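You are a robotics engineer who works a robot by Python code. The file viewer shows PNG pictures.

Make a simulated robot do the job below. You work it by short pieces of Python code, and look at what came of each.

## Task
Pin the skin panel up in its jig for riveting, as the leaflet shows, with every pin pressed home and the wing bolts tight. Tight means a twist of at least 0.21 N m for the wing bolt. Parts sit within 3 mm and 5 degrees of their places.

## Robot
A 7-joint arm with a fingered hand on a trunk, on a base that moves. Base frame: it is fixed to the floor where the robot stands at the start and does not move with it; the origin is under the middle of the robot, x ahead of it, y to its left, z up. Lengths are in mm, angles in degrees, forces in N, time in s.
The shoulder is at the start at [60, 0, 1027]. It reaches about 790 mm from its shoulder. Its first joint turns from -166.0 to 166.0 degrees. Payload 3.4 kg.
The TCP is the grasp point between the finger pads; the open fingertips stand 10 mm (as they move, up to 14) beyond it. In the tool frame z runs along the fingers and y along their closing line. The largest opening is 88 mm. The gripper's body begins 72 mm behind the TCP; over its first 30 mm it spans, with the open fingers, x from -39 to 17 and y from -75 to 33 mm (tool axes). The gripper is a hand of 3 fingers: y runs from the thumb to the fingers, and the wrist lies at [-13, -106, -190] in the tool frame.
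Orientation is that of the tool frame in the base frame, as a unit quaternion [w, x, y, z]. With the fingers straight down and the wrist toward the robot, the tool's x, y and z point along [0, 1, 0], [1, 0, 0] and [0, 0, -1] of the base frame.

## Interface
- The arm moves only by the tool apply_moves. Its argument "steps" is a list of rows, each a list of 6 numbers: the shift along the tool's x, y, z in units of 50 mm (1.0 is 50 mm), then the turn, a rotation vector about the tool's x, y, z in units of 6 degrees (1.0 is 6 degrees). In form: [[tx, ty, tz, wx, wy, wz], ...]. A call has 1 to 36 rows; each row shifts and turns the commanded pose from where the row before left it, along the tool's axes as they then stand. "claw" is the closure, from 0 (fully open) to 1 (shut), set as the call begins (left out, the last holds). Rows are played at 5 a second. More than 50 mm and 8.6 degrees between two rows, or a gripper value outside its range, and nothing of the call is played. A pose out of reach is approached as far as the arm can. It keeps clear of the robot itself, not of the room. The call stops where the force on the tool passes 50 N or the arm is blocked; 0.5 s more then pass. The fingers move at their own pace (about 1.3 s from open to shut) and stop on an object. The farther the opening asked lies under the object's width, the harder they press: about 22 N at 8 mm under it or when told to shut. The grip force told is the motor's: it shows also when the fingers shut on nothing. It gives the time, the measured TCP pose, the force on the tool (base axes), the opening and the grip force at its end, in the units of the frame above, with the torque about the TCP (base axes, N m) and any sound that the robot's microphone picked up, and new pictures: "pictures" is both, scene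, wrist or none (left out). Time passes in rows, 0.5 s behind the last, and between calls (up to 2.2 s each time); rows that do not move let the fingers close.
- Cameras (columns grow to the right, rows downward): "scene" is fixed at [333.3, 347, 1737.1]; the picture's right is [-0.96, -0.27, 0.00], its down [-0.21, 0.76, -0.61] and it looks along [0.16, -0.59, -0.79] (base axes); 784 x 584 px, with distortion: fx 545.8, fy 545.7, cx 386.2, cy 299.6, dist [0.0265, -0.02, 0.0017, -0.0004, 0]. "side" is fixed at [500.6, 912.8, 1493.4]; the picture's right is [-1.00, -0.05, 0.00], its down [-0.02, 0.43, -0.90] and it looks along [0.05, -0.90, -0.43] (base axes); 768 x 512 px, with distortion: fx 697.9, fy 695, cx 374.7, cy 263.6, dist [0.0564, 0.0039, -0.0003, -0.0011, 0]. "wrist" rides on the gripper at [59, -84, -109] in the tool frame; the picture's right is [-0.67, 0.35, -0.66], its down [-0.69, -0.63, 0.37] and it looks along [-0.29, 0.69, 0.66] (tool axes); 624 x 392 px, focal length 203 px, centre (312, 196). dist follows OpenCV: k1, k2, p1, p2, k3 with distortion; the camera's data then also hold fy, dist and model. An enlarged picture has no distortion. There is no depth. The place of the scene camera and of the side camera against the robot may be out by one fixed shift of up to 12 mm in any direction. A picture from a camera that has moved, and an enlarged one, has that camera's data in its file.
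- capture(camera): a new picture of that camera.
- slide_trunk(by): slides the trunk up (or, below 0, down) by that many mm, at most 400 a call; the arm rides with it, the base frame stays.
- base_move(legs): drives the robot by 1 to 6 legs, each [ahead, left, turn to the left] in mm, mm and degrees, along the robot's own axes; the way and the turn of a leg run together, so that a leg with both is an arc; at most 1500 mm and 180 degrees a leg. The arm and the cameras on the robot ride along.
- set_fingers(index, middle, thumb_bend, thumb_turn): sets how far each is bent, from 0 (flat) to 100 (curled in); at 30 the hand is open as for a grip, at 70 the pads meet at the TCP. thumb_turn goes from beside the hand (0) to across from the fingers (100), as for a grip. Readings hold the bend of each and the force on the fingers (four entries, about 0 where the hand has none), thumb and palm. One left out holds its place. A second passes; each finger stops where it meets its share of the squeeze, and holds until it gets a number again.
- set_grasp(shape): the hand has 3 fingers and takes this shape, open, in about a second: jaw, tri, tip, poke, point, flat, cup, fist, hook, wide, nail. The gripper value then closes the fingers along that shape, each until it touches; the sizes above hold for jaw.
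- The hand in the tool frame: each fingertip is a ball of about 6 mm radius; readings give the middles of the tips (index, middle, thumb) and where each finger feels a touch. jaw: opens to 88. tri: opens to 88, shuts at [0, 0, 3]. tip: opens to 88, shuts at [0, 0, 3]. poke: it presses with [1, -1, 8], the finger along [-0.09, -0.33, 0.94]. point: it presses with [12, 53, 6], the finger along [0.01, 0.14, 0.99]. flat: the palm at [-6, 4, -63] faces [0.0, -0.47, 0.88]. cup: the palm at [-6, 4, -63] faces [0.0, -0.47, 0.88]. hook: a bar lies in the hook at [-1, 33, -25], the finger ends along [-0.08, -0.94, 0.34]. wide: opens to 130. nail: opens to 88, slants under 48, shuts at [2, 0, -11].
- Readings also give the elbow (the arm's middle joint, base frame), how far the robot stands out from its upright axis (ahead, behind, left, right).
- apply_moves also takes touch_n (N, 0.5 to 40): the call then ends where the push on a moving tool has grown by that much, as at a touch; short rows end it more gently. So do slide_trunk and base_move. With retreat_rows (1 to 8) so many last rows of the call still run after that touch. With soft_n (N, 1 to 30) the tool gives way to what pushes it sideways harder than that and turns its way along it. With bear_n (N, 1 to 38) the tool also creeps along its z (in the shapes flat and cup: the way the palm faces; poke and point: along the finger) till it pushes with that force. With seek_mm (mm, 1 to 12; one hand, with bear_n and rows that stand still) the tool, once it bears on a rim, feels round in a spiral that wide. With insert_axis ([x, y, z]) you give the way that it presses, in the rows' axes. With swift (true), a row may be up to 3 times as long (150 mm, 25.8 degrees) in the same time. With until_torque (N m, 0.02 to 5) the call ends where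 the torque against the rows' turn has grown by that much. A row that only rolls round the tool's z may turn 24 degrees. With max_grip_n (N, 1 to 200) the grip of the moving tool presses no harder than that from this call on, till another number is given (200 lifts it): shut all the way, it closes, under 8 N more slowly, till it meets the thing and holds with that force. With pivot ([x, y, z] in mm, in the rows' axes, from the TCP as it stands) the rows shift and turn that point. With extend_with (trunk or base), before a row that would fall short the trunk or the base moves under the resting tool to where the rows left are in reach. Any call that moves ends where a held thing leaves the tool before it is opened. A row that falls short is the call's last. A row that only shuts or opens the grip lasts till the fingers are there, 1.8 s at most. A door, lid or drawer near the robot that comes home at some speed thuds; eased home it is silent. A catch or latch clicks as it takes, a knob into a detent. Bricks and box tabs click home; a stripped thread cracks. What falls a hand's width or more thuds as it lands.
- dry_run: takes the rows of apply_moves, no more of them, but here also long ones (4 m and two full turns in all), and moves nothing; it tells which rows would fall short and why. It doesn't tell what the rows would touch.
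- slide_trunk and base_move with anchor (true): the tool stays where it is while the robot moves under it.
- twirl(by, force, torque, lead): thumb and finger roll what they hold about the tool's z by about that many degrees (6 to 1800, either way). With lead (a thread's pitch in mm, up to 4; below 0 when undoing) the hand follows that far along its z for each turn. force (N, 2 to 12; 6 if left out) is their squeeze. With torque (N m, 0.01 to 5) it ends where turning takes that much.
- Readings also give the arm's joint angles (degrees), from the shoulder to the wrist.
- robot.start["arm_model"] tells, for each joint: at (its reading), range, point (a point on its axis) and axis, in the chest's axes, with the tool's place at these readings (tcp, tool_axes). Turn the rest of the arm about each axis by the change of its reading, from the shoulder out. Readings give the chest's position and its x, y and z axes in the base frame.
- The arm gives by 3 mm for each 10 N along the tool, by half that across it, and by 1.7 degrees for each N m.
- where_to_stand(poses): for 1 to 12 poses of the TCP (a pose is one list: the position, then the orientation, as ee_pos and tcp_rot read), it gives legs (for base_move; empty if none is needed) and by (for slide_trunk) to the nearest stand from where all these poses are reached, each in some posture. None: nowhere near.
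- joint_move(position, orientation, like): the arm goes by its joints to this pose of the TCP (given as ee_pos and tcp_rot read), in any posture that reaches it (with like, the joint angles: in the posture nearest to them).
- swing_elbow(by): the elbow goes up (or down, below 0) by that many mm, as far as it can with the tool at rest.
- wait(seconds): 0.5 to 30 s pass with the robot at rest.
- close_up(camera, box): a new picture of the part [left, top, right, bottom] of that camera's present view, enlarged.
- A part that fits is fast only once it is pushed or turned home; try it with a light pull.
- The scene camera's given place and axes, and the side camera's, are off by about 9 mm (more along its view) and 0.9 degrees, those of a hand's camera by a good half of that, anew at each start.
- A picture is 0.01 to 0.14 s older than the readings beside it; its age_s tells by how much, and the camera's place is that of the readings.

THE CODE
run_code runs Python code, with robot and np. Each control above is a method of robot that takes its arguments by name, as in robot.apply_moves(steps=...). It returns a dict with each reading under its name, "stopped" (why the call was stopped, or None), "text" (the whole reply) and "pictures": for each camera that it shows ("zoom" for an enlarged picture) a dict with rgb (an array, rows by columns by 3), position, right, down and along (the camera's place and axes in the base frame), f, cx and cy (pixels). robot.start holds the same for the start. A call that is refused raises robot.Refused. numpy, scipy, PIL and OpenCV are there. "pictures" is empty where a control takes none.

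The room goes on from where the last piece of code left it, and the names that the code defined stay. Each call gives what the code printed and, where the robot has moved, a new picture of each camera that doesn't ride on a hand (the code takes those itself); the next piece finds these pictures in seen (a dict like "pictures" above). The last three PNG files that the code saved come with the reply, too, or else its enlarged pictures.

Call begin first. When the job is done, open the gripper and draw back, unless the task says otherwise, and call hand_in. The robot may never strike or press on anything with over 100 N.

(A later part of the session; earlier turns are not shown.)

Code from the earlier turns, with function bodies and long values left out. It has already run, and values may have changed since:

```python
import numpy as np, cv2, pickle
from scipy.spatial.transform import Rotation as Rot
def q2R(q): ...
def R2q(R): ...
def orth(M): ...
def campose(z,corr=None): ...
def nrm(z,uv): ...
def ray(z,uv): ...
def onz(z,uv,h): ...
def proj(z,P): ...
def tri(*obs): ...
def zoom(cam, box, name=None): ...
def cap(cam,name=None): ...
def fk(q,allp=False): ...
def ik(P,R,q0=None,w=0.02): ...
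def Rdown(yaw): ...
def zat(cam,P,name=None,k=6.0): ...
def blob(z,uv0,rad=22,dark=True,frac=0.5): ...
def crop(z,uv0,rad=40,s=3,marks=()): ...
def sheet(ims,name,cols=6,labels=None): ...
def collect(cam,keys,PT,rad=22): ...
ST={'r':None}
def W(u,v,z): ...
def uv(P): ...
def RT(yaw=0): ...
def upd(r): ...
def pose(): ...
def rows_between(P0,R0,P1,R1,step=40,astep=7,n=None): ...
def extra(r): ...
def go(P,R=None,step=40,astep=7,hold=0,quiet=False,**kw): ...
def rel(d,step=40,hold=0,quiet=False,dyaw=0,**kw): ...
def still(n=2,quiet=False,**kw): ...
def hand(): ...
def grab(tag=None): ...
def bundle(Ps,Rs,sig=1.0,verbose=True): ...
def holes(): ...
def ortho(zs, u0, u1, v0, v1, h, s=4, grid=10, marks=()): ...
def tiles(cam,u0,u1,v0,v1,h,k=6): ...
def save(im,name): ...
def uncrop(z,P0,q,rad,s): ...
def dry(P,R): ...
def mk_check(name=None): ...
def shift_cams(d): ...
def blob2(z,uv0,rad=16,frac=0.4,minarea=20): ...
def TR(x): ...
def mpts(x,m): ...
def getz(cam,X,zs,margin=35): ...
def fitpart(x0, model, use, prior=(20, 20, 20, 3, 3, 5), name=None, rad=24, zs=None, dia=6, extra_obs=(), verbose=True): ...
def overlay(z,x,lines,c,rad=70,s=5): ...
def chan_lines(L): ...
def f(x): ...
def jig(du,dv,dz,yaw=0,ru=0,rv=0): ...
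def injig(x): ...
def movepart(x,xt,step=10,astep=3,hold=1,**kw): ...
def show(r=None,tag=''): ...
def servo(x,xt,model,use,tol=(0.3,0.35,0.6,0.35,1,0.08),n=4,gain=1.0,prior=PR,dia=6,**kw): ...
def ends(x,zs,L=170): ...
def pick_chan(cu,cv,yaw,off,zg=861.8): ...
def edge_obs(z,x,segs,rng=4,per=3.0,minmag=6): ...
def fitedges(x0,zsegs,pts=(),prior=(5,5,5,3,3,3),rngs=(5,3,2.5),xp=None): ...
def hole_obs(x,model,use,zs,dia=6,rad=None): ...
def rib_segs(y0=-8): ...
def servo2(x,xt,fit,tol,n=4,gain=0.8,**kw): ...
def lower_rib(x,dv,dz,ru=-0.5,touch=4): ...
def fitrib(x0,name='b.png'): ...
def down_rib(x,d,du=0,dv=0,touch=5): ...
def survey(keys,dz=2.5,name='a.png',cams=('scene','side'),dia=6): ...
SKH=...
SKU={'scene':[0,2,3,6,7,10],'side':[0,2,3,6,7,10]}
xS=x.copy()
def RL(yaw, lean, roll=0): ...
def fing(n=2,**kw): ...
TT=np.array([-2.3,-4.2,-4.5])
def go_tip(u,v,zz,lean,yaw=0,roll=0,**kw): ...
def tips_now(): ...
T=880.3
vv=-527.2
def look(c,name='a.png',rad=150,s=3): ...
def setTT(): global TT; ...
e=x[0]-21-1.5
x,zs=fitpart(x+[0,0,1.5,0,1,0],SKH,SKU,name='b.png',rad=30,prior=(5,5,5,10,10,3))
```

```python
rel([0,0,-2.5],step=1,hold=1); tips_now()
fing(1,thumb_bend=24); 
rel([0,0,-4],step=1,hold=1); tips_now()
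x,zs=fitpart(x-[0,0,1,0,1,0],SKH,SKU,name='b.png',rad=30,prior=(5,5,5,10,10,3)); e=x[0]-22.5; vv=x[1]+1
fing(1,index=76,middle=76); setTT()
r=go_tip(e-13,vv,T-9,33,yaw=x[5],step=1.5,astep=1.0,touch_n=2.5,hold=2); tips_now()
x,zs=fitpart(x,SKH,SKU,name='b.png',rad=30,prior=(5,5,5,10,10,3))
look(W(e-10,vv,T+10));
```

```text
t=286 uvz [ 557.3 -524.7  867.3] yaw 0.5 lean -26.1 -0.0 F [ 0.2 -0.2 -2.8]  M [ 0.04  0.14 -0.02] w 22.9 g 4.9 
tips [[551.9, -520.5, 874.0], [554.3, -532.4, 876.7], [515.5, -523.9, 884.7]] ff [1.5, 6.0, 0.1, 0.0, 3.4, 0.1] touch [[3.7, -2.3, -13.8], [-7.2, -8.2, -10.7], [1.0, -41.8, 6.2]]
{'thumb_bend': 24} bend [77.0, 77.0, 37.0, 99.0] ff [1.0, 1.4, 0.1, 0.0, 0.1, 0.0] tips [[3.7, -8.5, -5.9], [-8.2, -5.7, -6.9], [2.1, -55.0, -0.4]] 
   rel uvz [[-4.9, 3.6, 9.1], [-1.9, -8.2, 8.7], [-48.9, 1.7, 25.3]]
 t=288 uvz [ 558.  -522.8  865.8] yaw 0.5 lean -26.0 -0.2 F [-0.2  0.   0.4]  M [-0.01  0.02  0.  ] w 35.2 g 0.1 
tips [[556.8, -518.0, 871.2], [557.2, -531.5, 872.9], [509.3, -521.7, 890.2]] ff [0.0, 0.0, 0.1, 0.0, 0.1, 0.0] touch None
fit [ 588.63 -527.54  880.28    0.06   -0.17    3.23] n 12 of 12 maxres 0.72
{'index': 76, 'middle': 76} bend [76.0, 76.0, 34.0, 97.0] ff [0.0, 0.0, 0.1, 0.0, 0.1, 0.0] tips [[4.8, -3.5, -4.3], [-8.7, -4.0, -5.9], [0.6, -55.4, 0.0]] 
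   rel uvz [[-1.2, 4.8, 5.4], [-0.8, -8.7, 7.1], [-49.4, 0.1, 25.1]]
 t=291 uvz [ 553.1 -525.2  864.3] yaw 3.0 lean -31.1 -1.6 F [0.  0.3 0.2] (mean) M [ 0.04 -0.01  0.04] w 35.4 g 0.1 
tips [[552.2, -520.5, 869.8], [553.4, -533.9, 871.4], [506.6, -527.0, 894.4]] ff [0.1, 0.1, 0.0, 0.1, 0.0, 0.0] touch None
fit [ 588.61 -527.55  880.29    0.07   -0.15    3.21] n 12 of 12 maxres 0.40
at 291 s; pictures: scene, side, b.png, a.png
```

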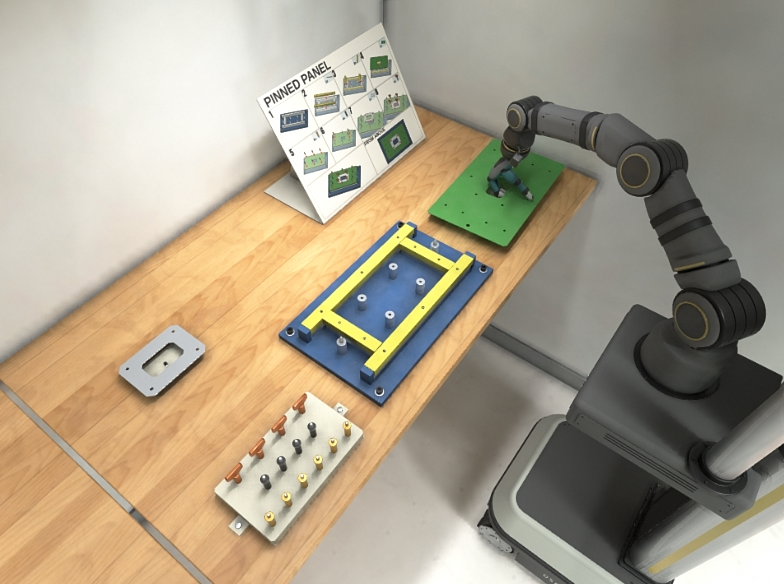

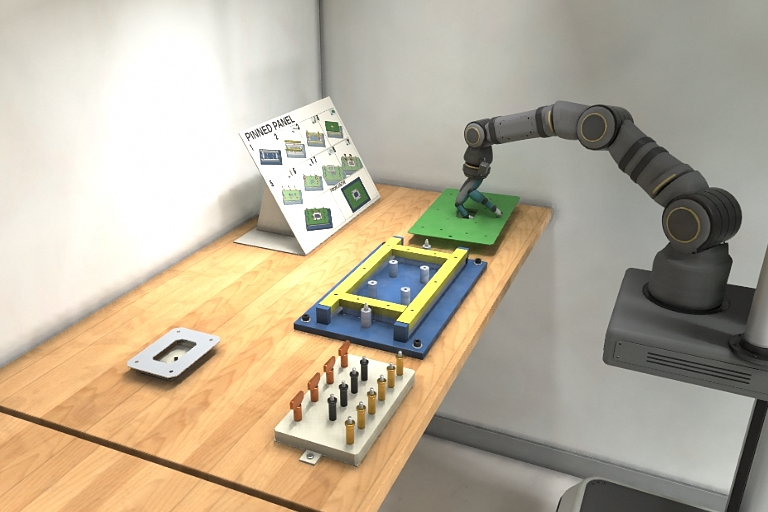

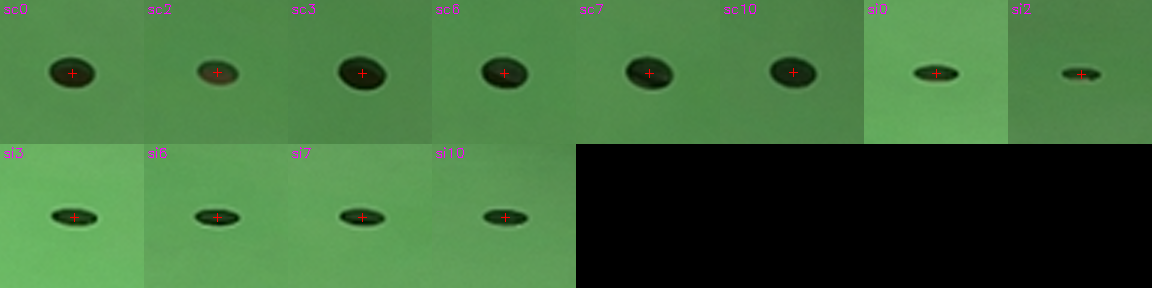

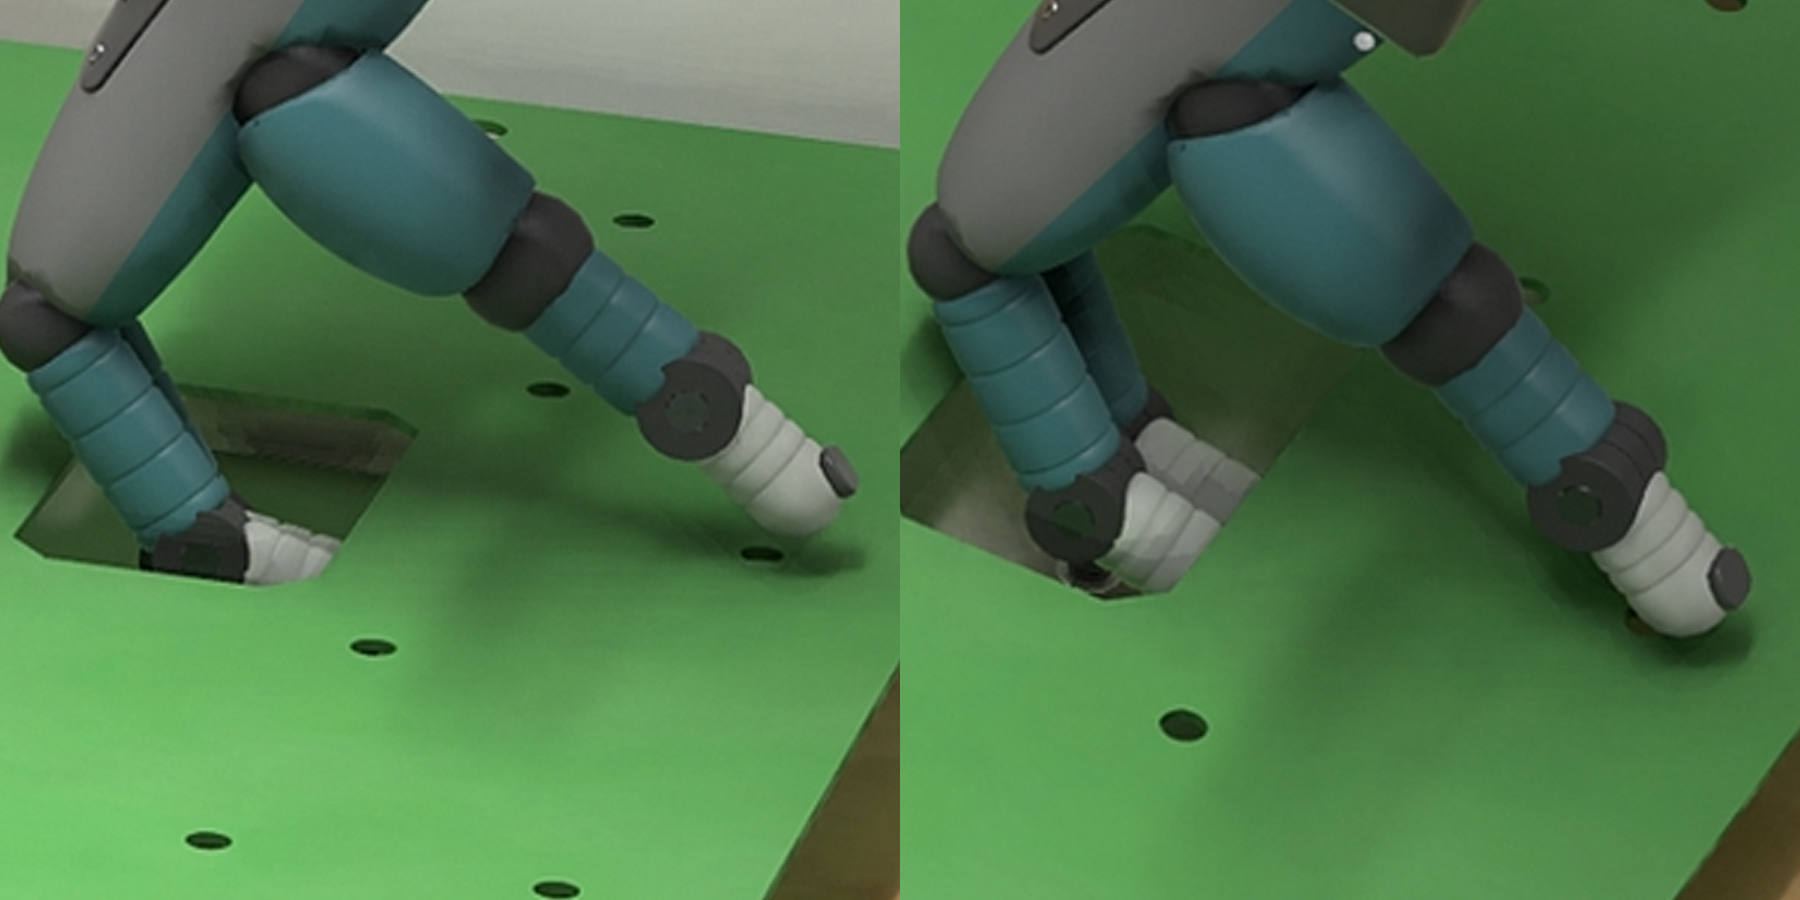

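```python
r=go_tip(e-10,vv,T-13.5,28,yaw=x[5],step=1.5,astep=1.0,touch_n=2.5)
fing(2,index=78,middle=77.5,thumb_bend=18); setTT(); tips_now()
r=go_tip(e-11.5,vv,T-8,28,yaw=x[5],step=1.5,astep=1.0,touch_n=2.5,hold=1); tips_now()
fing(2,thumb_bend=28); tips_now()
def skin(x,rad=30,use=None):
    x,zs=fitpart(x,SKH,use or SKU,name='b.png',rad=rad,prior=(5,5,5,10,10,3),verbose=False)
    P,R=pose(); print('skin',x.round(2),'rel hand',(x[:3]-uv(P)).round(1)); return x
x=skin(x)
for i in range(3):
    r=rel([0,0,2.5],step=1,hold=3); tips_now(); x=skin(x+[0,0,2,0,0,0])
```

```text
t=294 uvz [ 555.9 -525.6  861.5] yaw 3.6 lean -27.3 -1.8 F [-0.9 -1.5  3.7]  M [0.   0.18 0.08] w 33.6 g 2.3 STOP:stopped in row 5: the force on the tool changed by as much as was asked; the commanded pose now lies on the row's line, as far along as the tool got
{'index': 78, 'middle': 77.5, 'thumb_bend': 18} bend [78.0, 77.0, 20.0, 97.0] ff [0.0, 1.3, 0.1, 0.1, 0.0, 0.0] tips [[4.4, -6.7, -7.3], [-7.7, -5.4, -8.4], [-0.1, -58.9, -1.9]] 
   rel uvz [[-2.7, 4.3, 9.6], [-0.3, -7.7, 10.0], [-50.9, -3.2, 29.5]]
tips [[553.4, -521.6, 869.1], [555.8, -533.6, 869.5], [505.2, -529.1, 889.0]] ff [0.0, 1.3, 0.1, 0.1, 0.0, 0.0] touch [None, [-9.2, 34.6, -43.2], None]
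 t=297 uvz [ 556.6 -524.9  864.6] yaw 2.9 lean -27.0 -1.4 F [ 0.  -0.3  0.3]  M [-0.01 -0.01  0.01] w 36.7 g 0.1 
tips [[553.9, -520.6, 874.2], [555.6, -532.6, 873.7], [505.6, -527.5, 894.1]] ff [0.0, 0.0, 0.0, 0.0, 0.0, 0.0] touch None
{'thumb_bend': 28} bend [78.0, 77.0, 35.0, 98.0] ff [0.2, 0.0, 0.1, 0.1, 0.6, 0.0] tips [[4.5, -8.9, -7.6], [-7.7, -5.5, -7.4], [-0.5, -53.1, -0.2]] 
   rel uvz [[-4.5, 4.3, 10.9], [-0.9, -7.8, 9.1], [-46.6, -2.9, 25.2]]
tips [[553.4, -519.0, 875.0], [556.9, -531.0, 873.2], [511.3, -526.2, 889.3]] ff [0.2, 0.0, 0.1, 0.1, 0.6, 0.0] touch [None, None, [0.6, -50.2, 4.8]]
skin [ 588.72 -527.52  880.28    0.07   -0.15    3.22] rel hand [30.8 -4.2 16.2]
 t=301 uvz [ 555.4 -524.   864.4] yaw 3.0 lean -27.1 -1.6 F [-0.1 -1.  -0.2] (mean) M [-0.    0.09  0.07] w 27.3 g 3.2 
tips [[550.9, -519.7, 875.3], [555.9, -532.3, 873.4], [511.8, -523.7, 885.9]] ff [3.4, 0.0, 0.1, 0.0, 2.4, 0.1] touch [[4.1, -10.4, -12.0], None, [2.5, -46.6, 5.6]]
skin [ 588.67 -527.35  880.25    0.07   -0.17    3.18] rel hand [33.3 -3.3 15.9]
 t=303 uvz [ 556.9 -524.6  867.7] yaw 2.8 lean -27.3 -1.4 F [-0.1  0.  -2.9] (mean) M [0.01 0.03 0.03] w 28.6 g 2.2 
tips [[552.1, -520.7, 878.1], [558.6, -533.1, 877.0], [511.1, -522.9, 891.4]] ff [3.6, 0.1, 0.1, 0.0, 1.0, 0.1] touch [[3.5, -9.9, -12.2], None, [3.9, -49.2, 5.9]]
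skin [ 587.24 -527.52  882.01    0.14    1.41    2.46] rel hand [30.3 -2.9 14.3]
 t=304 uvz [ 557.1 -524.6  867.2] yaw 2.9 lean -27.1 -1.3 F [ 0.5 -0.1 -2.8]  M [0.01 0.04 0.04] w 30.0 g 2.7 STOP:stopped in row 2: the held thing left the tool; the commanded pose is now the measured one
tips [[553.3, -521.3, 877.8], [555.7, -533.6, 878.6], [510.7, -527.8, 890.0]] ff [2.1, 1.8, 0.1, 0.0, 1.0, 0.0] touch [[4.2, -9.1, -11.6], [-9.2, -8.1, -13.0], [0.3, -49.8, 5.9]]
skin [ 588.37 -527.33  881.39    0.1     0.99    1.81] rel hand [31.2 -2.7 14.2]
at 304 s; pictures: scene, side, b.png
```

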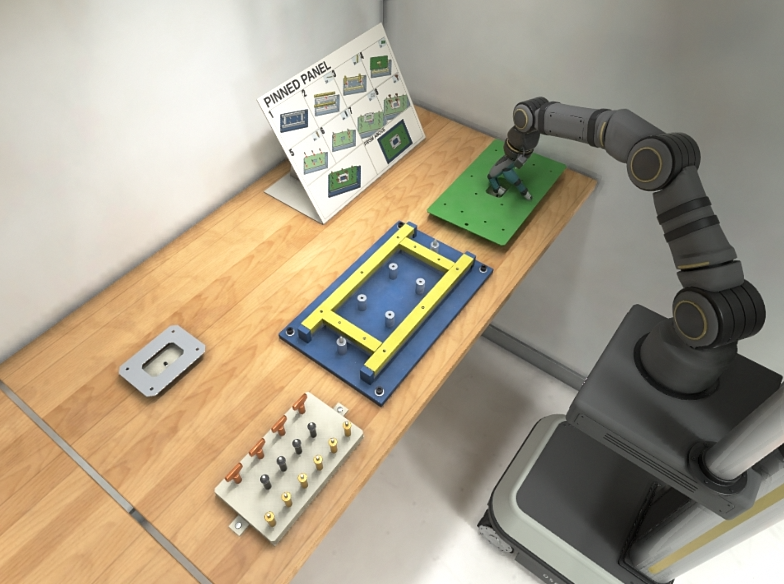

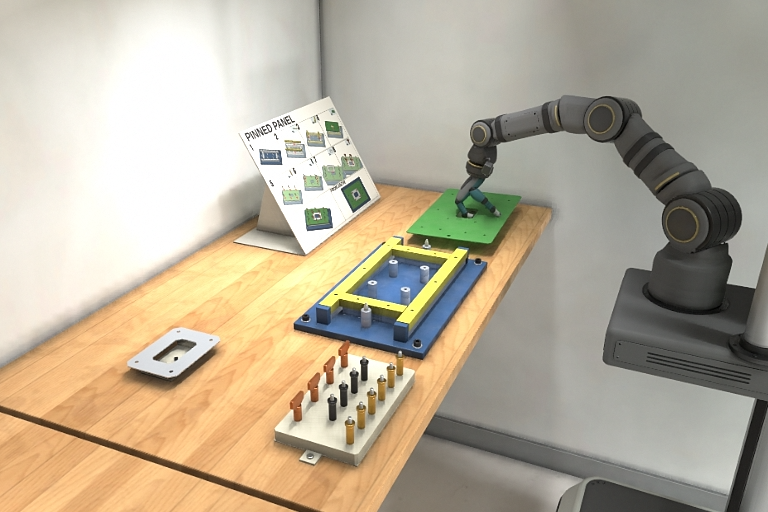

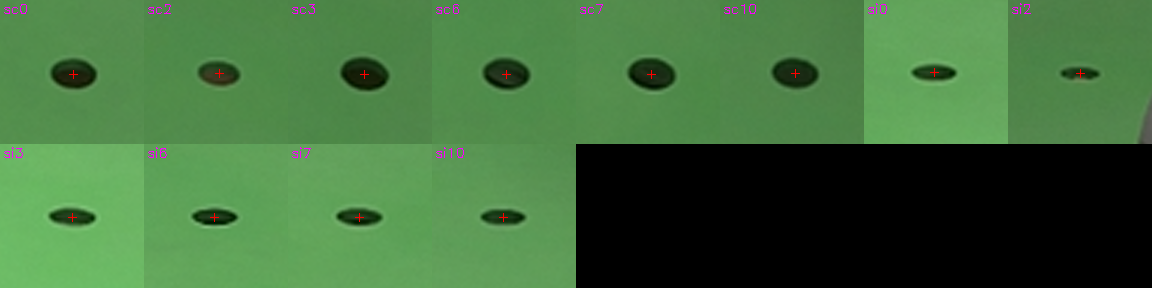

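```python
def flog():
    r=ST['r']; print('t %.1f'%r['clock'],r['shape'],'bend',r['bend'],'ff',r['finger forces'][:2],r['finger forces'][4],'tips',r['fingertips'],'g',r['grasp_force'],'Fz',(r.get('mean force') or r['ft_force'])[2],r['stopped'] or '')
for i in range(4):
    upd(robot.wait(seconds=0.5)); flog()
x=skin(x)
still(2,max_grip_n=2.5,quiet=True); flog()
for i in range(8):
    upd(robot.wait(seconds=0.5)); flog()
x=skin(x)
```

```text
t 304.5 fingers bend [78.0, 77.0, 35.0, 98.0] ff [2.7, 0.2] 0.4 tips [[3.5, -8.2, -7.6], [-8.5, -4.3, -8.6], [1.7, -50.9, 0.2]] g 1.9 Fz -3.15 
t 305.0 fingers bend [77.0, 76.0, 35.0, 99.0] ff [2.2, 1.1] 0.6 tips [[4.5, -4.7, -6.7], [-9.5, -4.2, -6.9], [-0.5, -47.9, 2.7]] g 2.0 Fz -1.54 
t 305.5 fingers bend [79.0, 78.0, 37.0, 100.0] ff [3.4, 0.9] 1.2 tips [[4.0, -11.0, -8.8], [-8.3, -6.1, -9.5], [1.2, -53.9, -0.6]] g 2.7 Fz -2.85 
t 306.0 fingers bend [77.0, 77.0, 35.0, 99.0] ff [1.7, 0.8] 0.1 tips [[3.9, -6.1, -6.5], [-9.6, -3.5, -7.4], [-0.4, -50.7, 1.3]] g 1.1 Fz -2.38 
skin [ 587.29 -527.34  882.03    0.07    1.17   -0.64] rel hand [30.8 -2.9 14.7]
t 307.2 fingers bend [77.0, 77.0, 36.0, 98.0] ff [1.3, 0.9] 0.0 tips [[4.3, -7.1, -6.8], [-8.0, -4.9, -7.5], [1.7, -51.6, 0.5]] g 1.1 Fz -2.97 stopped in row 2: the held thing left the tool; the commanded pose is now the measured one
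t 307.7 fingers bend [77.0, 77.0, 37.0, 100.0] ff [1.3, 0.7] 0.0 tips [[4.3, -7.1, -6.8], [-8.0, -4.9, -7.5], [0.9, -49.9, 0.9]] g 0.9 Fz -1.87 
t 308.2 fingers bend [77.0, 77.0, 37.0, 100.0] ff [1.5, 0.3] 0.0 tips [[4.3, -7.1, -6.8], [-8.2, -5.2, -7.7], [2.8, -50.3, 0.2]] g 0.8 Fz -1.76 
t 308.8 fingers bend [77.0, 77.0, 37.0, 99.0] ff [1.3, 0.5] 0.0 tips [[4.3, -7.1, -6.8], [-8.0, -5.1, -7.0], [3.8, -50.1, 1.4]] g 0.8 Fz -1.56 
t 309.3 fingers bend [77.0, 77.0, 37.0, 99.0] ff [1.3, 0.5] 0.0 tips [[4.3, -7.1, -6.8], [-8.0, -5.1, -7.0], [3.8, -50.1, 1.4]] g 1.3 Fz -1.66 
t 309.8 fingers bend [77.0, 77.0, 37.0, 99.0] ff [1.3, 0.5] 0.0 tips [[4.3, -7.1, -6.8], [-8.0, -5.1, -7.0], [4.1, -49.5, 1.0]] g 1.3 Fz -1.51 
t 310.3 fingers bend [77.0, 77.0, 37.0, 99.0] ff [1.3, 0.5] 0.0 tips [[4.3, -7.1, -6.8], [-8.0, -5.1, -7.0], [4.1, -49.5, 1.0]] g 1.2 Fz -1.78 
t 310.8 fingers bend [77.0, 77.0, 37.0, 99.0] ff [1.3, 0.4] 0.0 tips [[4.3, -7.1, -6.8], [-8.0, -5.1, -7.0], [4.1, -49.5, 1.0]] g 0.7 Fz -1.55 
t 311.3 fingers bend [77.0, 77.0, 37.0, 99.0] ff [1.3, 0.4] 0.1 tips [[4.3, -7.1, -6.8], [-8.0, -5.1, -7.0], [4.1, -49.5, 1.0]] g 1.1 Fz -1.76 
skin [ 586.23 -527.88  880.3     0.08   -0.14   -0.3 ] rel hand [30.  -3.6 13.7]
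at 311 s; pictures: scene, side, b.png
```

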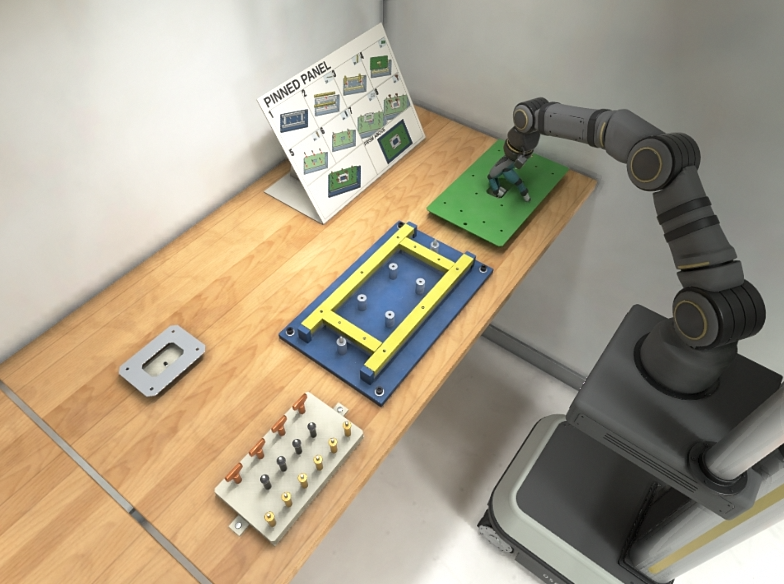

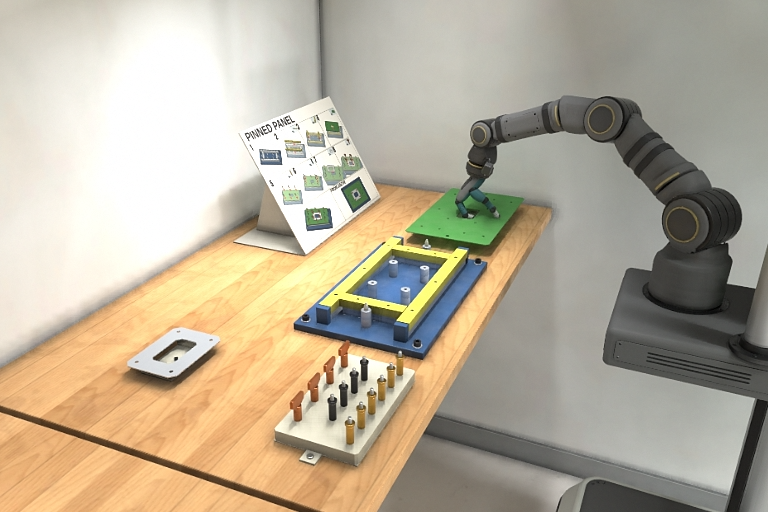

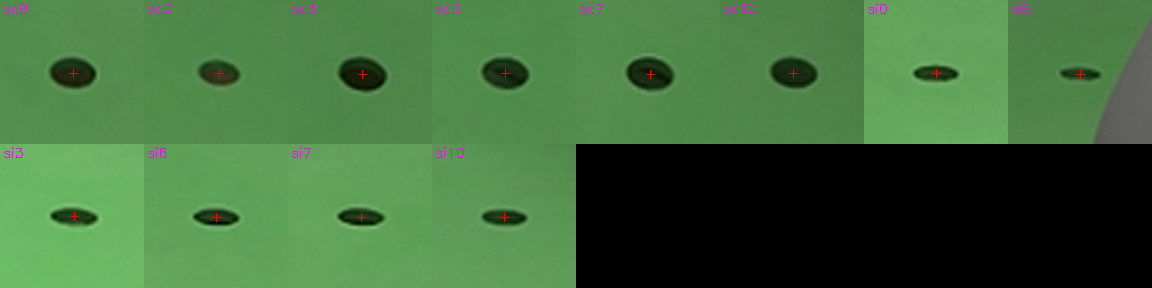

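```python
for i in range(4):
    r=rel([0,0,2.5],step=1,hold=3,quiet=True); flog(); x=skin(x+[0,0,1.5,0,0.5,0])
```

```text
t 312.7 fingers bend [77.0, 76.0, 37.0, 99.0] ff [1.9, 0.5] 0.0 tips [[4.2, -6.0, -6.1], [-8.5, -5.7, -7.0], [4.1, -49.5, 1.0]] g 1.1 Fz -2.39 
skin [ 586.4  -528.14  880.72    0.08    0.39   -0.31] rel hand [29.5 -4.1 13.5]
t 314.2 fingers bend [76.0, 76.0, 37.0, 99.0] ff [1.9, 0.4] 0.0 tips [[3.6, -5.2, -4.8], [-8.6, -6.4, -5.2], [5.9, -49.6, 1.0]] g 1.1 Fz -2.73 
skin [ 586.37 -528.02  882.34    0.04    1.76   -0.34] rel hand [30.9 -3.8 10.9]
t 315.7 fingers bend [76.0, 76.0, 37.0, 99.0] ff [2.3, 0.2] 0.1 tips [[3.6, -5.2, -4.8], [-8.2, -5.9, -4.2], [5.9, -49.6, 1.0]] g 1.2 Fz -2.61 
skin [ 586.27 -528.15  883.56    0.04    2.84   -0.23] rel hand [30.4 -2.6 10.5]
t 317.2 fingers bend [76.0, 75.0, 37.0, 98.0] ff [2.7, 0.0] 0.0 tips [[3.0, -3.9, -4.1], [-7.6, -6.3, -3.3], [5.9, -49.6, 1.0]] g 1.2 Fz -2.82 
skin [ 586.57 -528.25  884.7     0.03    3.84   -0.15] rel hand [30.  -3.3  9. ]
at 317 s; pictures: scene, side, b.png
```

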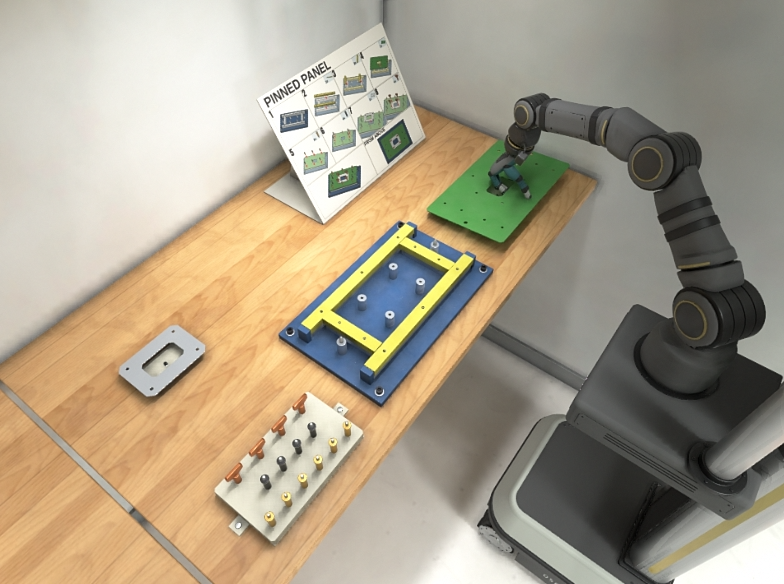

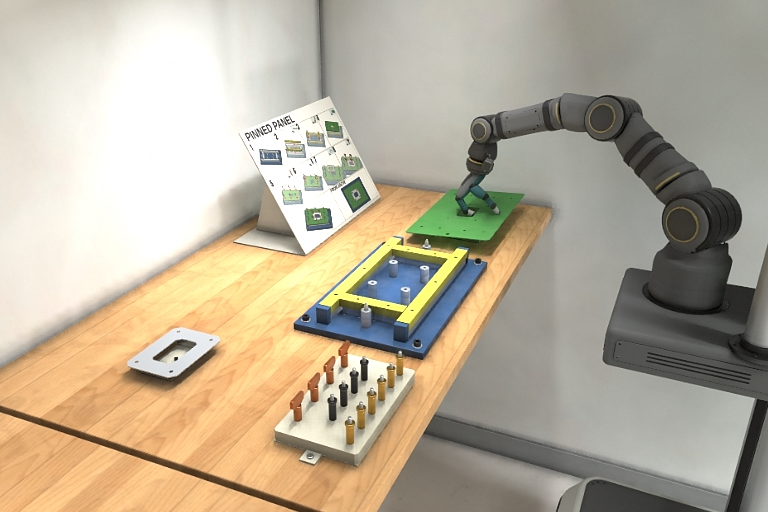

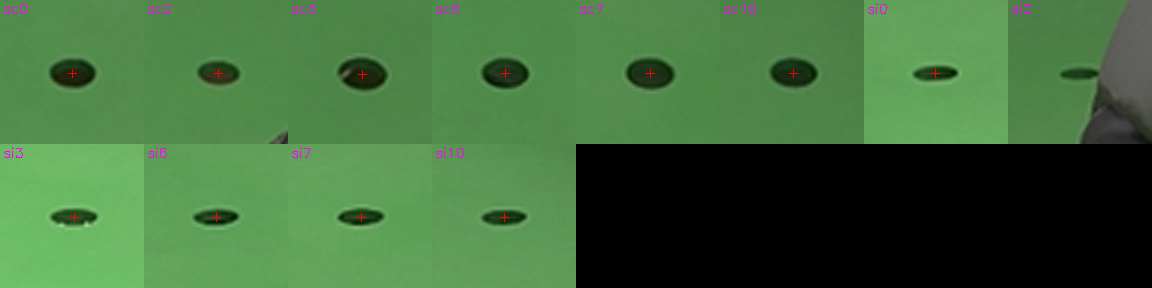

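```python
r=rel([0,0,-9],step=1.5,hold=2,quiet=True); flog()
still(1,max_grip_n=6,quiet=True); flog()
fing(1,index=78,middle=77.8,thumb_bend=28,thumb_turn=100); x=skin(np.r_[x[:2],880.5,0,0,x[5]])
for i in range(3):
    upd(robot.wait(seconds=0.5)); flog()
for i in range(3):
    r=rel([0,0,2.5],step=1,hold=2,quiet=True); flog()
    for j in range(2): upd(robot.wait(seconds=0.5)); flog()
    x=skin(x+[0,0,1.5,0,0.3,0])
```

```text
t 319.0 fingers bend [76.0, 75.0, 37.0, 98.0] ff [0.5, 0.1] 0.0 tips [[3.7, -5.9, -5.0], [-7.6, -6.3, -3.3], [5.9, -49.6, 1.0]] g 0.6 Fz -0.96 
t 319.6 fingers bend [76.0, 76.0, 33.0, 96.0] ff [0.8, 0.0] 0.0 tips [[3.7, -4.9, -5.7], [-7.6, -6.3, -3.3], [2.5, -49.4, 2.2]] g 0.5 Fz -0.56 
{'index': 78, 'middle': 77.8, 'thumb_bend': 28, 'thumb_turn': 100} bend [78.0, 76.0, 30.0, 97.0] ff [2.5, 0.0, 0.0, 0.1, 0.0, 0.0] tips [[3.7, -6.4, -6.9], [-7.8, -4.0, -5.5], [-0.1, -52.4, 0.4]] 
   rel uvz [[-2.5, 3.6, 9.1], [-0.5, -7.8, 6.7], [-46.3, -2.3, 24.5]]
skin [ 585.86 -527.8   880.99    0.08    0.55   -0.4 ] rel hand [29.6 -3.7 14.4]
t 321.2 fingers bend [78.0, 77.0, 30.0, 97.0] ff [2.3, 0.0] 0.0 tips [[3.7, -6.4, -6.9], [-8.2, -4.8, -6.7], [-0.1, -52.4, 0.4]] g 1.3 Fz -2.34 
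t 321.7 fingers bend [78.0, 77.0, 34.0, 97.0] ff [2.1, 0.3] 0.1 tips [[3.8, -7.5, -8.2], [-7.8, -4.8, -8.0], [-0.1, -52.4, 0.4]] g 1.1 Fz -2.42 
t 322.2 fingers bend [78.0, 77.0, 34.0, 97.0] ff [2.1, 0.3] 0.1 tips [[3.8, -7.5, -8.2], [-7.8, -4.8, -8.0], [-0.1, -52.4, 0.4]] g 1.9 Fz -2.43 
t 323.8 fingers bend [78.0, 77.0, 21.0, 99.0] ff [2.7, 0.4] 0.5 tips [[3.8, -8.0, -8.9], [-8.0, -6.2, -8.3], [0.6, -53.8, -1.3]] g 1.7 Fz 0.02 
t 324.3 fingers bend [78.0, 77.0, 26.0, 95.0] ff [2.0, 0.3] 0.0 tips [[4.0, -7.2, -7.0], [-7.7, -4.3, -7.7], [2.6, -55.5, -1.0]] g 0.6 Fz -2.11 
t 324.8 fingers bend [78.0, 77.0, 28.0, 96.0] ff [2.0, 0.4] 0.0 tips [[4.0, -6.4, -7.9], [-7.7, -4.3, -7.7], [0.4, -55.6, -0.8]] g 1.1 Fz -2.89 
skin [ 585.8  -527.87  882.85    0.04    2.17   -0.34] rel hand [28.7 -3.3 13.3]
t 326.0 fingers bend [78.0, 77.0, 26.0, 96.0] ff [2.5, 0.1] 0.1 tips [[5.0, -7.8, -8.3], [-7.7, -4.3, -7.7], [0.4, -55.6, -0.8]] g 1.2 Fz -2.33 
t 326.5 fingers bend [78.0, 77.0, 26.0, 97.0] ff [2.3, 0.1] 0.0 tips [[5.0, -7.8, -8.3], [-7.8, -5.4, -7.3], [0.4, -55.6, -0.8]] g 1.0 Fz -2.45 
t 327.1 fingers bend [78.0, 77.0, 27.0, 97.0] ff [2.6, 0.0] 0.1 tips [[5.0, -7.8, -8.3], [-7.8, -5.4, -7.3], [0.4, -55.6, -0.8]] g 1.1 Fz -2.11 
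skin [ 585.91 -527.83  884.64   -0.01    3.67   -0.32] rel hand [29.7 -2.6 14.1]
t 328.7 fingers bend [78.0, 77.0, 22.0, 99.0] ff [2.4, 0.9] 0.5 tips [[5.0, -7.8, -8.3], [-7.8, -5.4, -7.3], [-1.3, -54.9, -1.8]] g 1.3 Fz -1.11 
t 329.2 fingers bend [78.0, 77.0, 18.0, 99.0] ff [2.0, 0.4] 0.1 tips [[3.7, -7.1, -7.8], [-7.8, -5.4, -7.3], [0.2, -56.0, -1.0]] g 0.8 Fz -0.68 
t 329.7 fingers bend [78.0, 77.0, 17.0, 100.0] ff [2.5, 0.4] 0.2 tips [[3.7, -7.1, -7.8], [-7.8, -5.4, -7.3], [-2.7, -56.2, -1.0]] g 1.4 Fz -2.84 
skin [ 586.05 -527.88  886.36   -0.01    5.27   -0.31] rel hand [29.5 -3.  12.1]
at 330 s; pictures: scene, side, b.png
```

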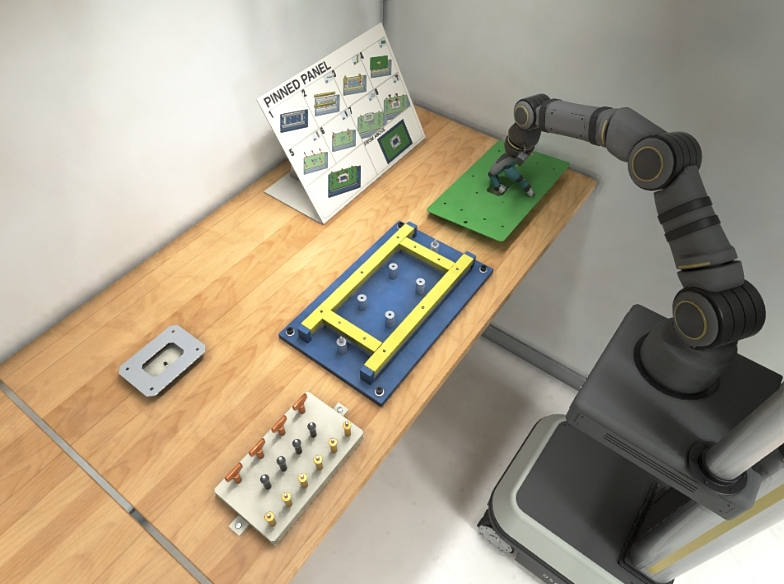

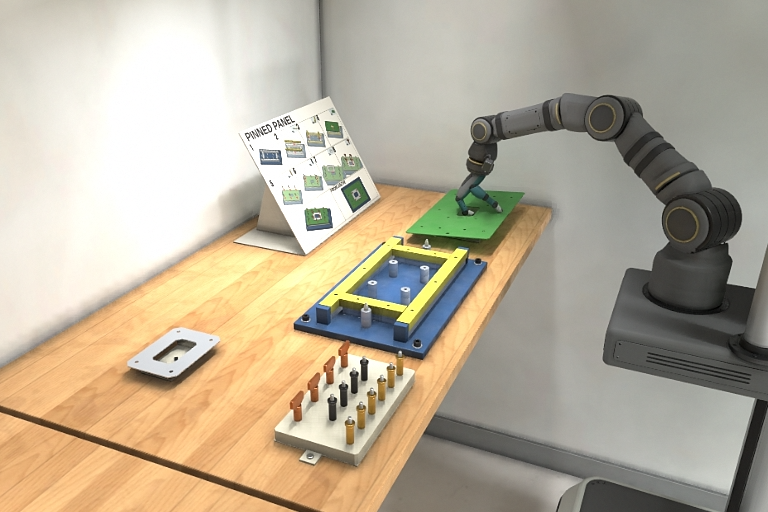

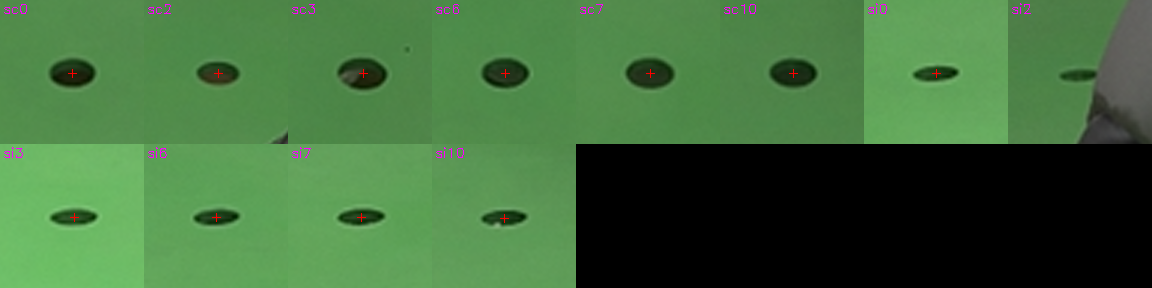

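```python
r=rel([0,0,-9],step=1.5,hold=2,quiet=True); flog(); x=skin(np.r_[x[:2],880.5,0,0,x[5]])
still(1,max_grip_n=8,quiet=True)
upd(robot.set_fingers(index=78,middle=78.3,thumb_bend=38,thumb_turn=100)); flog()
for i in range(6):
    upd(robot.wait(seconds=0.5)); flog()
print(ST['r'].get('touch')); x=skin(x)
```

```text
t 332.0 fingers bend [78.0, 77.0, 22.0, 99.0] ff [2.2, 0.2] 0.0 tips [[4.0, -8.1, -8.1], [-8.0, -6.0, -8.2], [-0.8, -55.1, -1.0]] g 1.0 Fz -2.4 
skin [ 585.5  -527.73  881.21    0.07    0.74   -0.42] rel hand [29.8 -3.8 15.7]
t 334.0 fingers bend [78.0, 78.0, 40.0, 98.0] ff [2.8, 3.8] 5.2 tips [[4.3, -7.1, -7.3], [-8.3, -5.4, -9.0], [1.3, -45.5, 1.9]] g 5.9 Fz -0.91 
t 334.5 fingers bend [78.0, 78.0, 41.0, 98.0] ff [2.8, 4.0] 5.6 tips [[4.3, -7.1, -7.3], [-8.3, -5.4, -9.0], [0.9, -45.3, 1.8]] g 6.3 Fz 0.09 
t 335.0 fingers bend [78.0, 78.0, 41.0, 98.0] ff [2.9, 3.9] 5.6 tips [[4.3, -7.1, -7.3], [-8.3, -5.4, -9.0], [0.9, -45.3, 1.8]] g 6.1 Fz -0.11 
t 335.6 fingers bend [78.0, 78.0, 41.0, 98.0] ff [2.8, 4.0] 5.7 tips [[4.3, -7.1, -7.3], [-8.3, -5.4, -9.0], [0.9, -45.3, 1.8]] g 6.4 Fz -0.06 
t 336.1 fingers bend [78.0, 78.0, 41.0, 98.0] ff [2.7, 3.8] 5.7 tips [[4.3, -7.1, -7.3], [-8.3, -5.4, -9.0], [0.9, -45.3, 1.8]] g 5.8 Fz 0.46 
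t 336.6 fingers bend [78.0, 78.0, 41.0, 98.0] ff [2.8, 3.9] 5.6 tips [[4.3, -7.1, -7.3], [-8.3, -5.4, -9.0], [0.9, -45.3, 1.8]] g 6.4 Fz -0.04 
t 337.1 fingers bend [78.0, 78.0, 41.0, 98.0] ff [2.8, 3.8] 5.7 tips [[4.3, -7.1, -7.3], [-8.3, -5.4, -9.0], [0.9, -45.3, 1.8]] g 5.9 Fz 0.07 
[[4.2, -8.9, -11.8], [-8.0, -7.3, -13.4], [-0.2, -42.6, 6.2]]
skin [ 586.71 -527.81  883.08    0.09   -2.95   -0.62] rel hand [32.  -4.1 16.4]
at 337 s; pictures: scene, side, b.png
```

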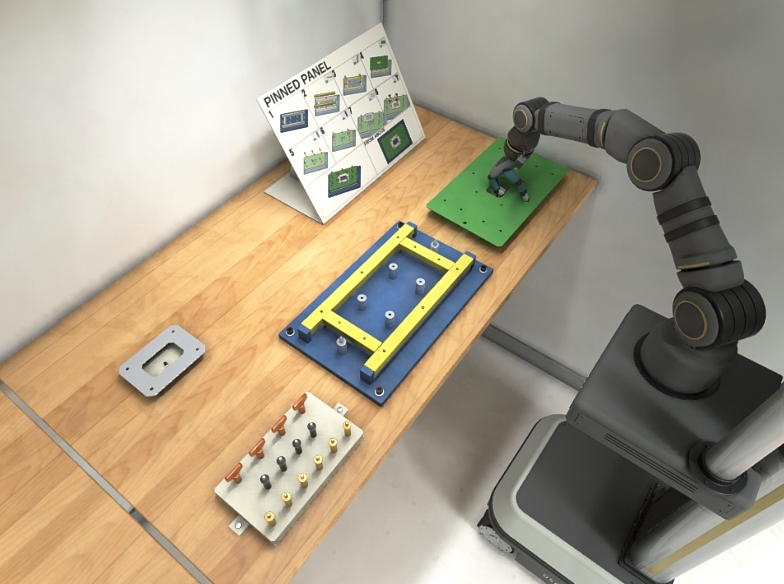

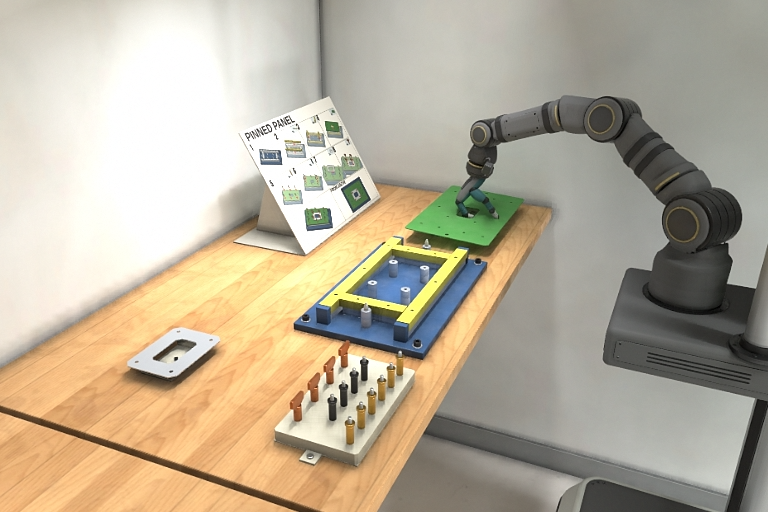

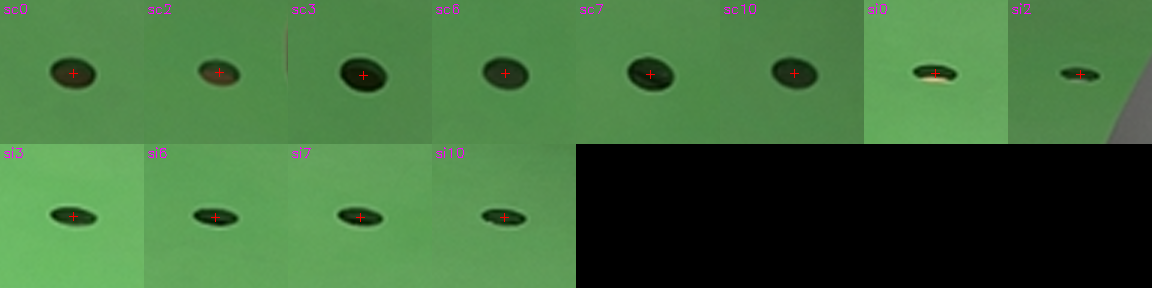

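```python
for i in range(4):
    r=rel([0,0,3],step=1,hold=2,quiet=True); flog()
    for j in range(2): upd(robot.wait(seconds=0.5)); flog()
    x=skin(x+[0,0,3,0,0,0])
print(ST['r'].get('touch'))
```

```text
t 338.1 fingers bend [78.0, 77.0, 41.0, 98.0] ff [3.6, 5.7] 4.2 tips [[4.3, -7.1, -7.3], [-8.3, -5.4, -9.0], [0.7, -43.0, 3.5]] g 7.0 Fz -3.25 
t 338.6 fingers bend [78.0, 77.0, 41.0, 98.0] ff [3.6, 5.6] 4.1 tips [[4.3, -7.1, -7.3], [-8.3, -5.4, -9.0], [0.7, -43.0, 3.5]] g 7.1 Fz -3.16 
t 339.1 fingers bend [78.0, 77.0, 41.0, 98.0] ff [3.5, 5.7] 4.1 tips [[4.3, -7.1, -7.3], [-8.3, -5.4, -9.0], [0.7, -43.0, 3.5]] g 6.5 Fz -3.58 
skin [ 587.68 -528.26  885.17   -0.22   -4.28   -1.41] rel hand [32.  -4.1 16.6]
t 340.2 fingers bend [78.0, 77.0, 42.0, 98.0] ff [3.5, 5.6] 4.1 tips [[4.3, -7.1, -7.3], [-8.3, -5.4, -9.0], [0.7, -43.0, 3.5]] g 6.6 Fz -3.19 
t 340.7 fingers bend [78.0, 77.0, 42.0, 98.0] ff [3.6, 5.6] 4.1 tips [[4.3, -7.1, -7.3], [-8.3, -5.4, -9.0], [0.7, -43.0, 3.5]] g 6.1 Fz -3.89 
t 341.2 fingers bend [78.0, 77.0, 42.0, 98.0] ff [3.6, 5.6] 4.1 tips [[4.3, -7.1, -7.3], [-8.3, -5.4, -9.0], [0.7, -43.0, 3.5]] g 6.9 Fz -3.13 
skin [ 587.01 -528.81  887.31   -0.78   -4.33   -1.45] rel hand [31.5 -2.7 16.9]
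t 342.5 fingers bend [78.0, 77.0, 42.0, 98.0] ff [3.8, 5.6] 4.1 tips [[4.3, -7.1, -7.3], [-8.3, -5.4, -9.0], [0.7, -43.0, 3.5]] g 7.0 Fz -3.71 
t 343.0 fingers bend [78.0, 77.0, 42.0, 98.0] ff [3.7, 5.6] 4.1 tips [[4.3, -7.1, -7.3], [-8.3, -5.4, -9.0], [0.7, -43.0, 3.5]] g 6.9 Fz -3.76 
t 343.5 fingers bend [78.0, 77.0, 42.0, 98.0] ff [3.7, 5.5] 4.2 tips [[4.3, -7.1, -7.3], [-8.3, -5.4, -9.0], [0.7, -43.0, 3.5]] g 7.0 Fz -3.94 
skin [ 587.07 -528.37  891.07   -0.79   -4.36   -1.46] rel hand [31.  -3.  16.4]
t 344.6 fingers bend [78.0, 77.0, 42.0, 98.0] ff [3.8, 5.6] 4.2 tips [[4.3, -7.1, -7.3], [-8.3, -5.4, -9.0], [0.7, -43.0, 3.5]] g 6.9 Fz -3.87 
t 345.1 fingers bend [78.0, 77.0, 42.0, 98.0] ff [3.7, 5.6] 4.0 tips [[4.3, -7.1, -7.3], [-8.3, -5.4, -9.0], [0.7, -43.0, 3.5]] g 7.0 Fz -3.5 
t 345.6 fingers bend [78.0, 77.0, 42.0, 98.0] ff [3.6, 5.5] 4.1 tips [[4.3, -7.1, -7.3], [-8.3, -5.4, -9.0], [0.7, -43.0, 3.5]] g 6.5 Fz -3.21 
skin [ 586.97 -528.32  893.61   -0.76   -4.39   -1.46] rel hand [31.2 -4.2 17.3]
[[4.1, -9.1, -11.1], [-8.0, -5.9, -11.5], [1.1, -39.8, 6.9]]
at 346 s; pictures: scene, side, b.png
```

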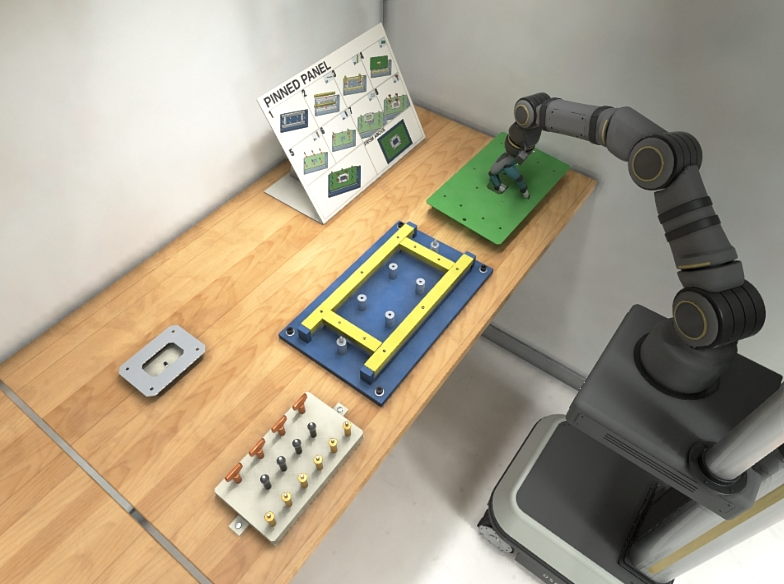

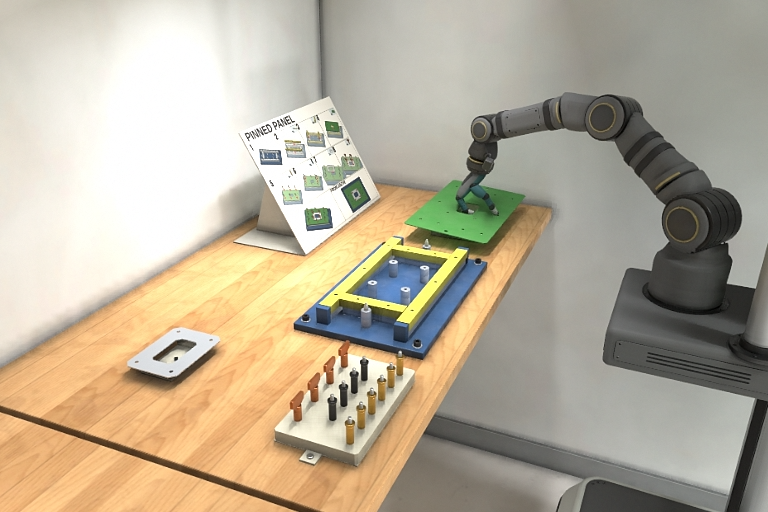

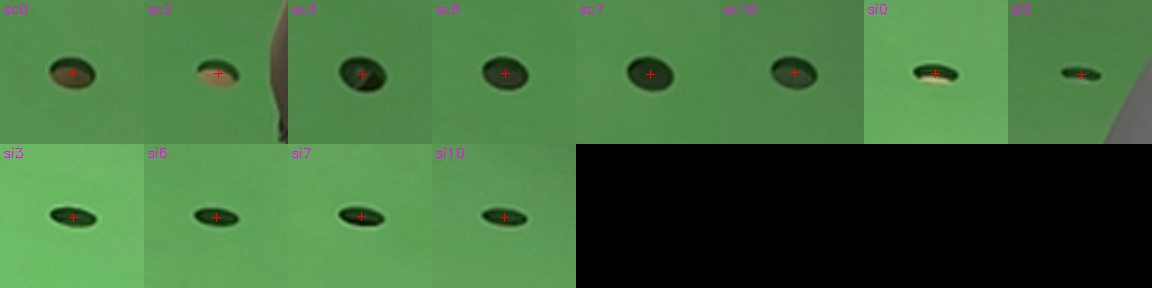

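```python
def smooth_to(P1,R1=None,n=30,**kw):
    P0,R0=pose(); R1=R0 if R1 is None else R1; rv=Rot.from_matrix(R0.T@R1).as_rotvec()
    s=(1-np.cos(np.pi*np.arange(n+1)/n))/2; rows=[]; R=R0.copy()
    for i in range(n):
        ds=s[i+1]-s[i]; rows.append([float(a) for a in np.r_[R.T@(P1-P0)*ds/50,np.degrees(rv)*ds/6]]); R=R@Rot.from_rotvec(rv*ds).as_matrix()
    r=upd(robot.apply_moves(steps=rows+[[0]*6]*2,**kw)); show(r); return r
def smooth_part(x,xt,n=20,**kw):
    R0,t0=TR(x); R1,t1=TR(xt); P,R=pose(); dR=R1@R0.T
    return smooth_to(t1+dR@(P-t0),dR@R,n,**kw)
xt=np.array([590,-528,900,0,0.3,0.]); smooth_part(x,xt,12); flog(); x=skin(xt)
if abs(x[4])<3 and abs(x[3])<3:
    xt=np.array([594,-520,950,0,0.3,0.]); smooth_part(x,xt,16); flog(); x=skin(xt)
```

```text
t=348 uvz [ 556.9 -525.2  887.4] yaw 5.1 lean -30.9 -1.7 F [ 0.1  0.3 -3.4] (mean) M [0.01 0.11 0.02] w 22.4 g 6.7 
t 348.5 fingers bend [78.0, 77.0, 42.0, 98.0] ff [3.8, 5.7] 4.2 tips [[4.3, -7.1, -7.3], [-8.3, -5.4, -9.0], [0.7, -43.0, 3.5]] g 6.7 Fz -3.36 
skin [ 589.96 -527.73  901.41   -0.3    -0.15   -0.  ] rel hand [33.1 -2.6 14. ]
 t=352 uvz [ 561.8 -517.   936.7] yaw 5.4 lean -31.6 -1.3 F [ 0.3 -0.  -3.5] (mean) M [0.02 0.14 0.  ] w 23.1 g 5.1 
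t 352.2 fingers bend [78.0, 77.0, 37.0, 100.0] ff [2.9, 4.5] 3.2 tips [[3.8, -8.8, -7.7], [-8.3, -5.4, -9.0], [-2.4, -44.2, 2.3]] g 5.1 Fz -3.5 
skin [ 594.29 -518.08  949.47    1.35    1.04    6.29] rel hand [32.5 -1.  12.8]
at 352 s; pictures: scene, side, b.png
```

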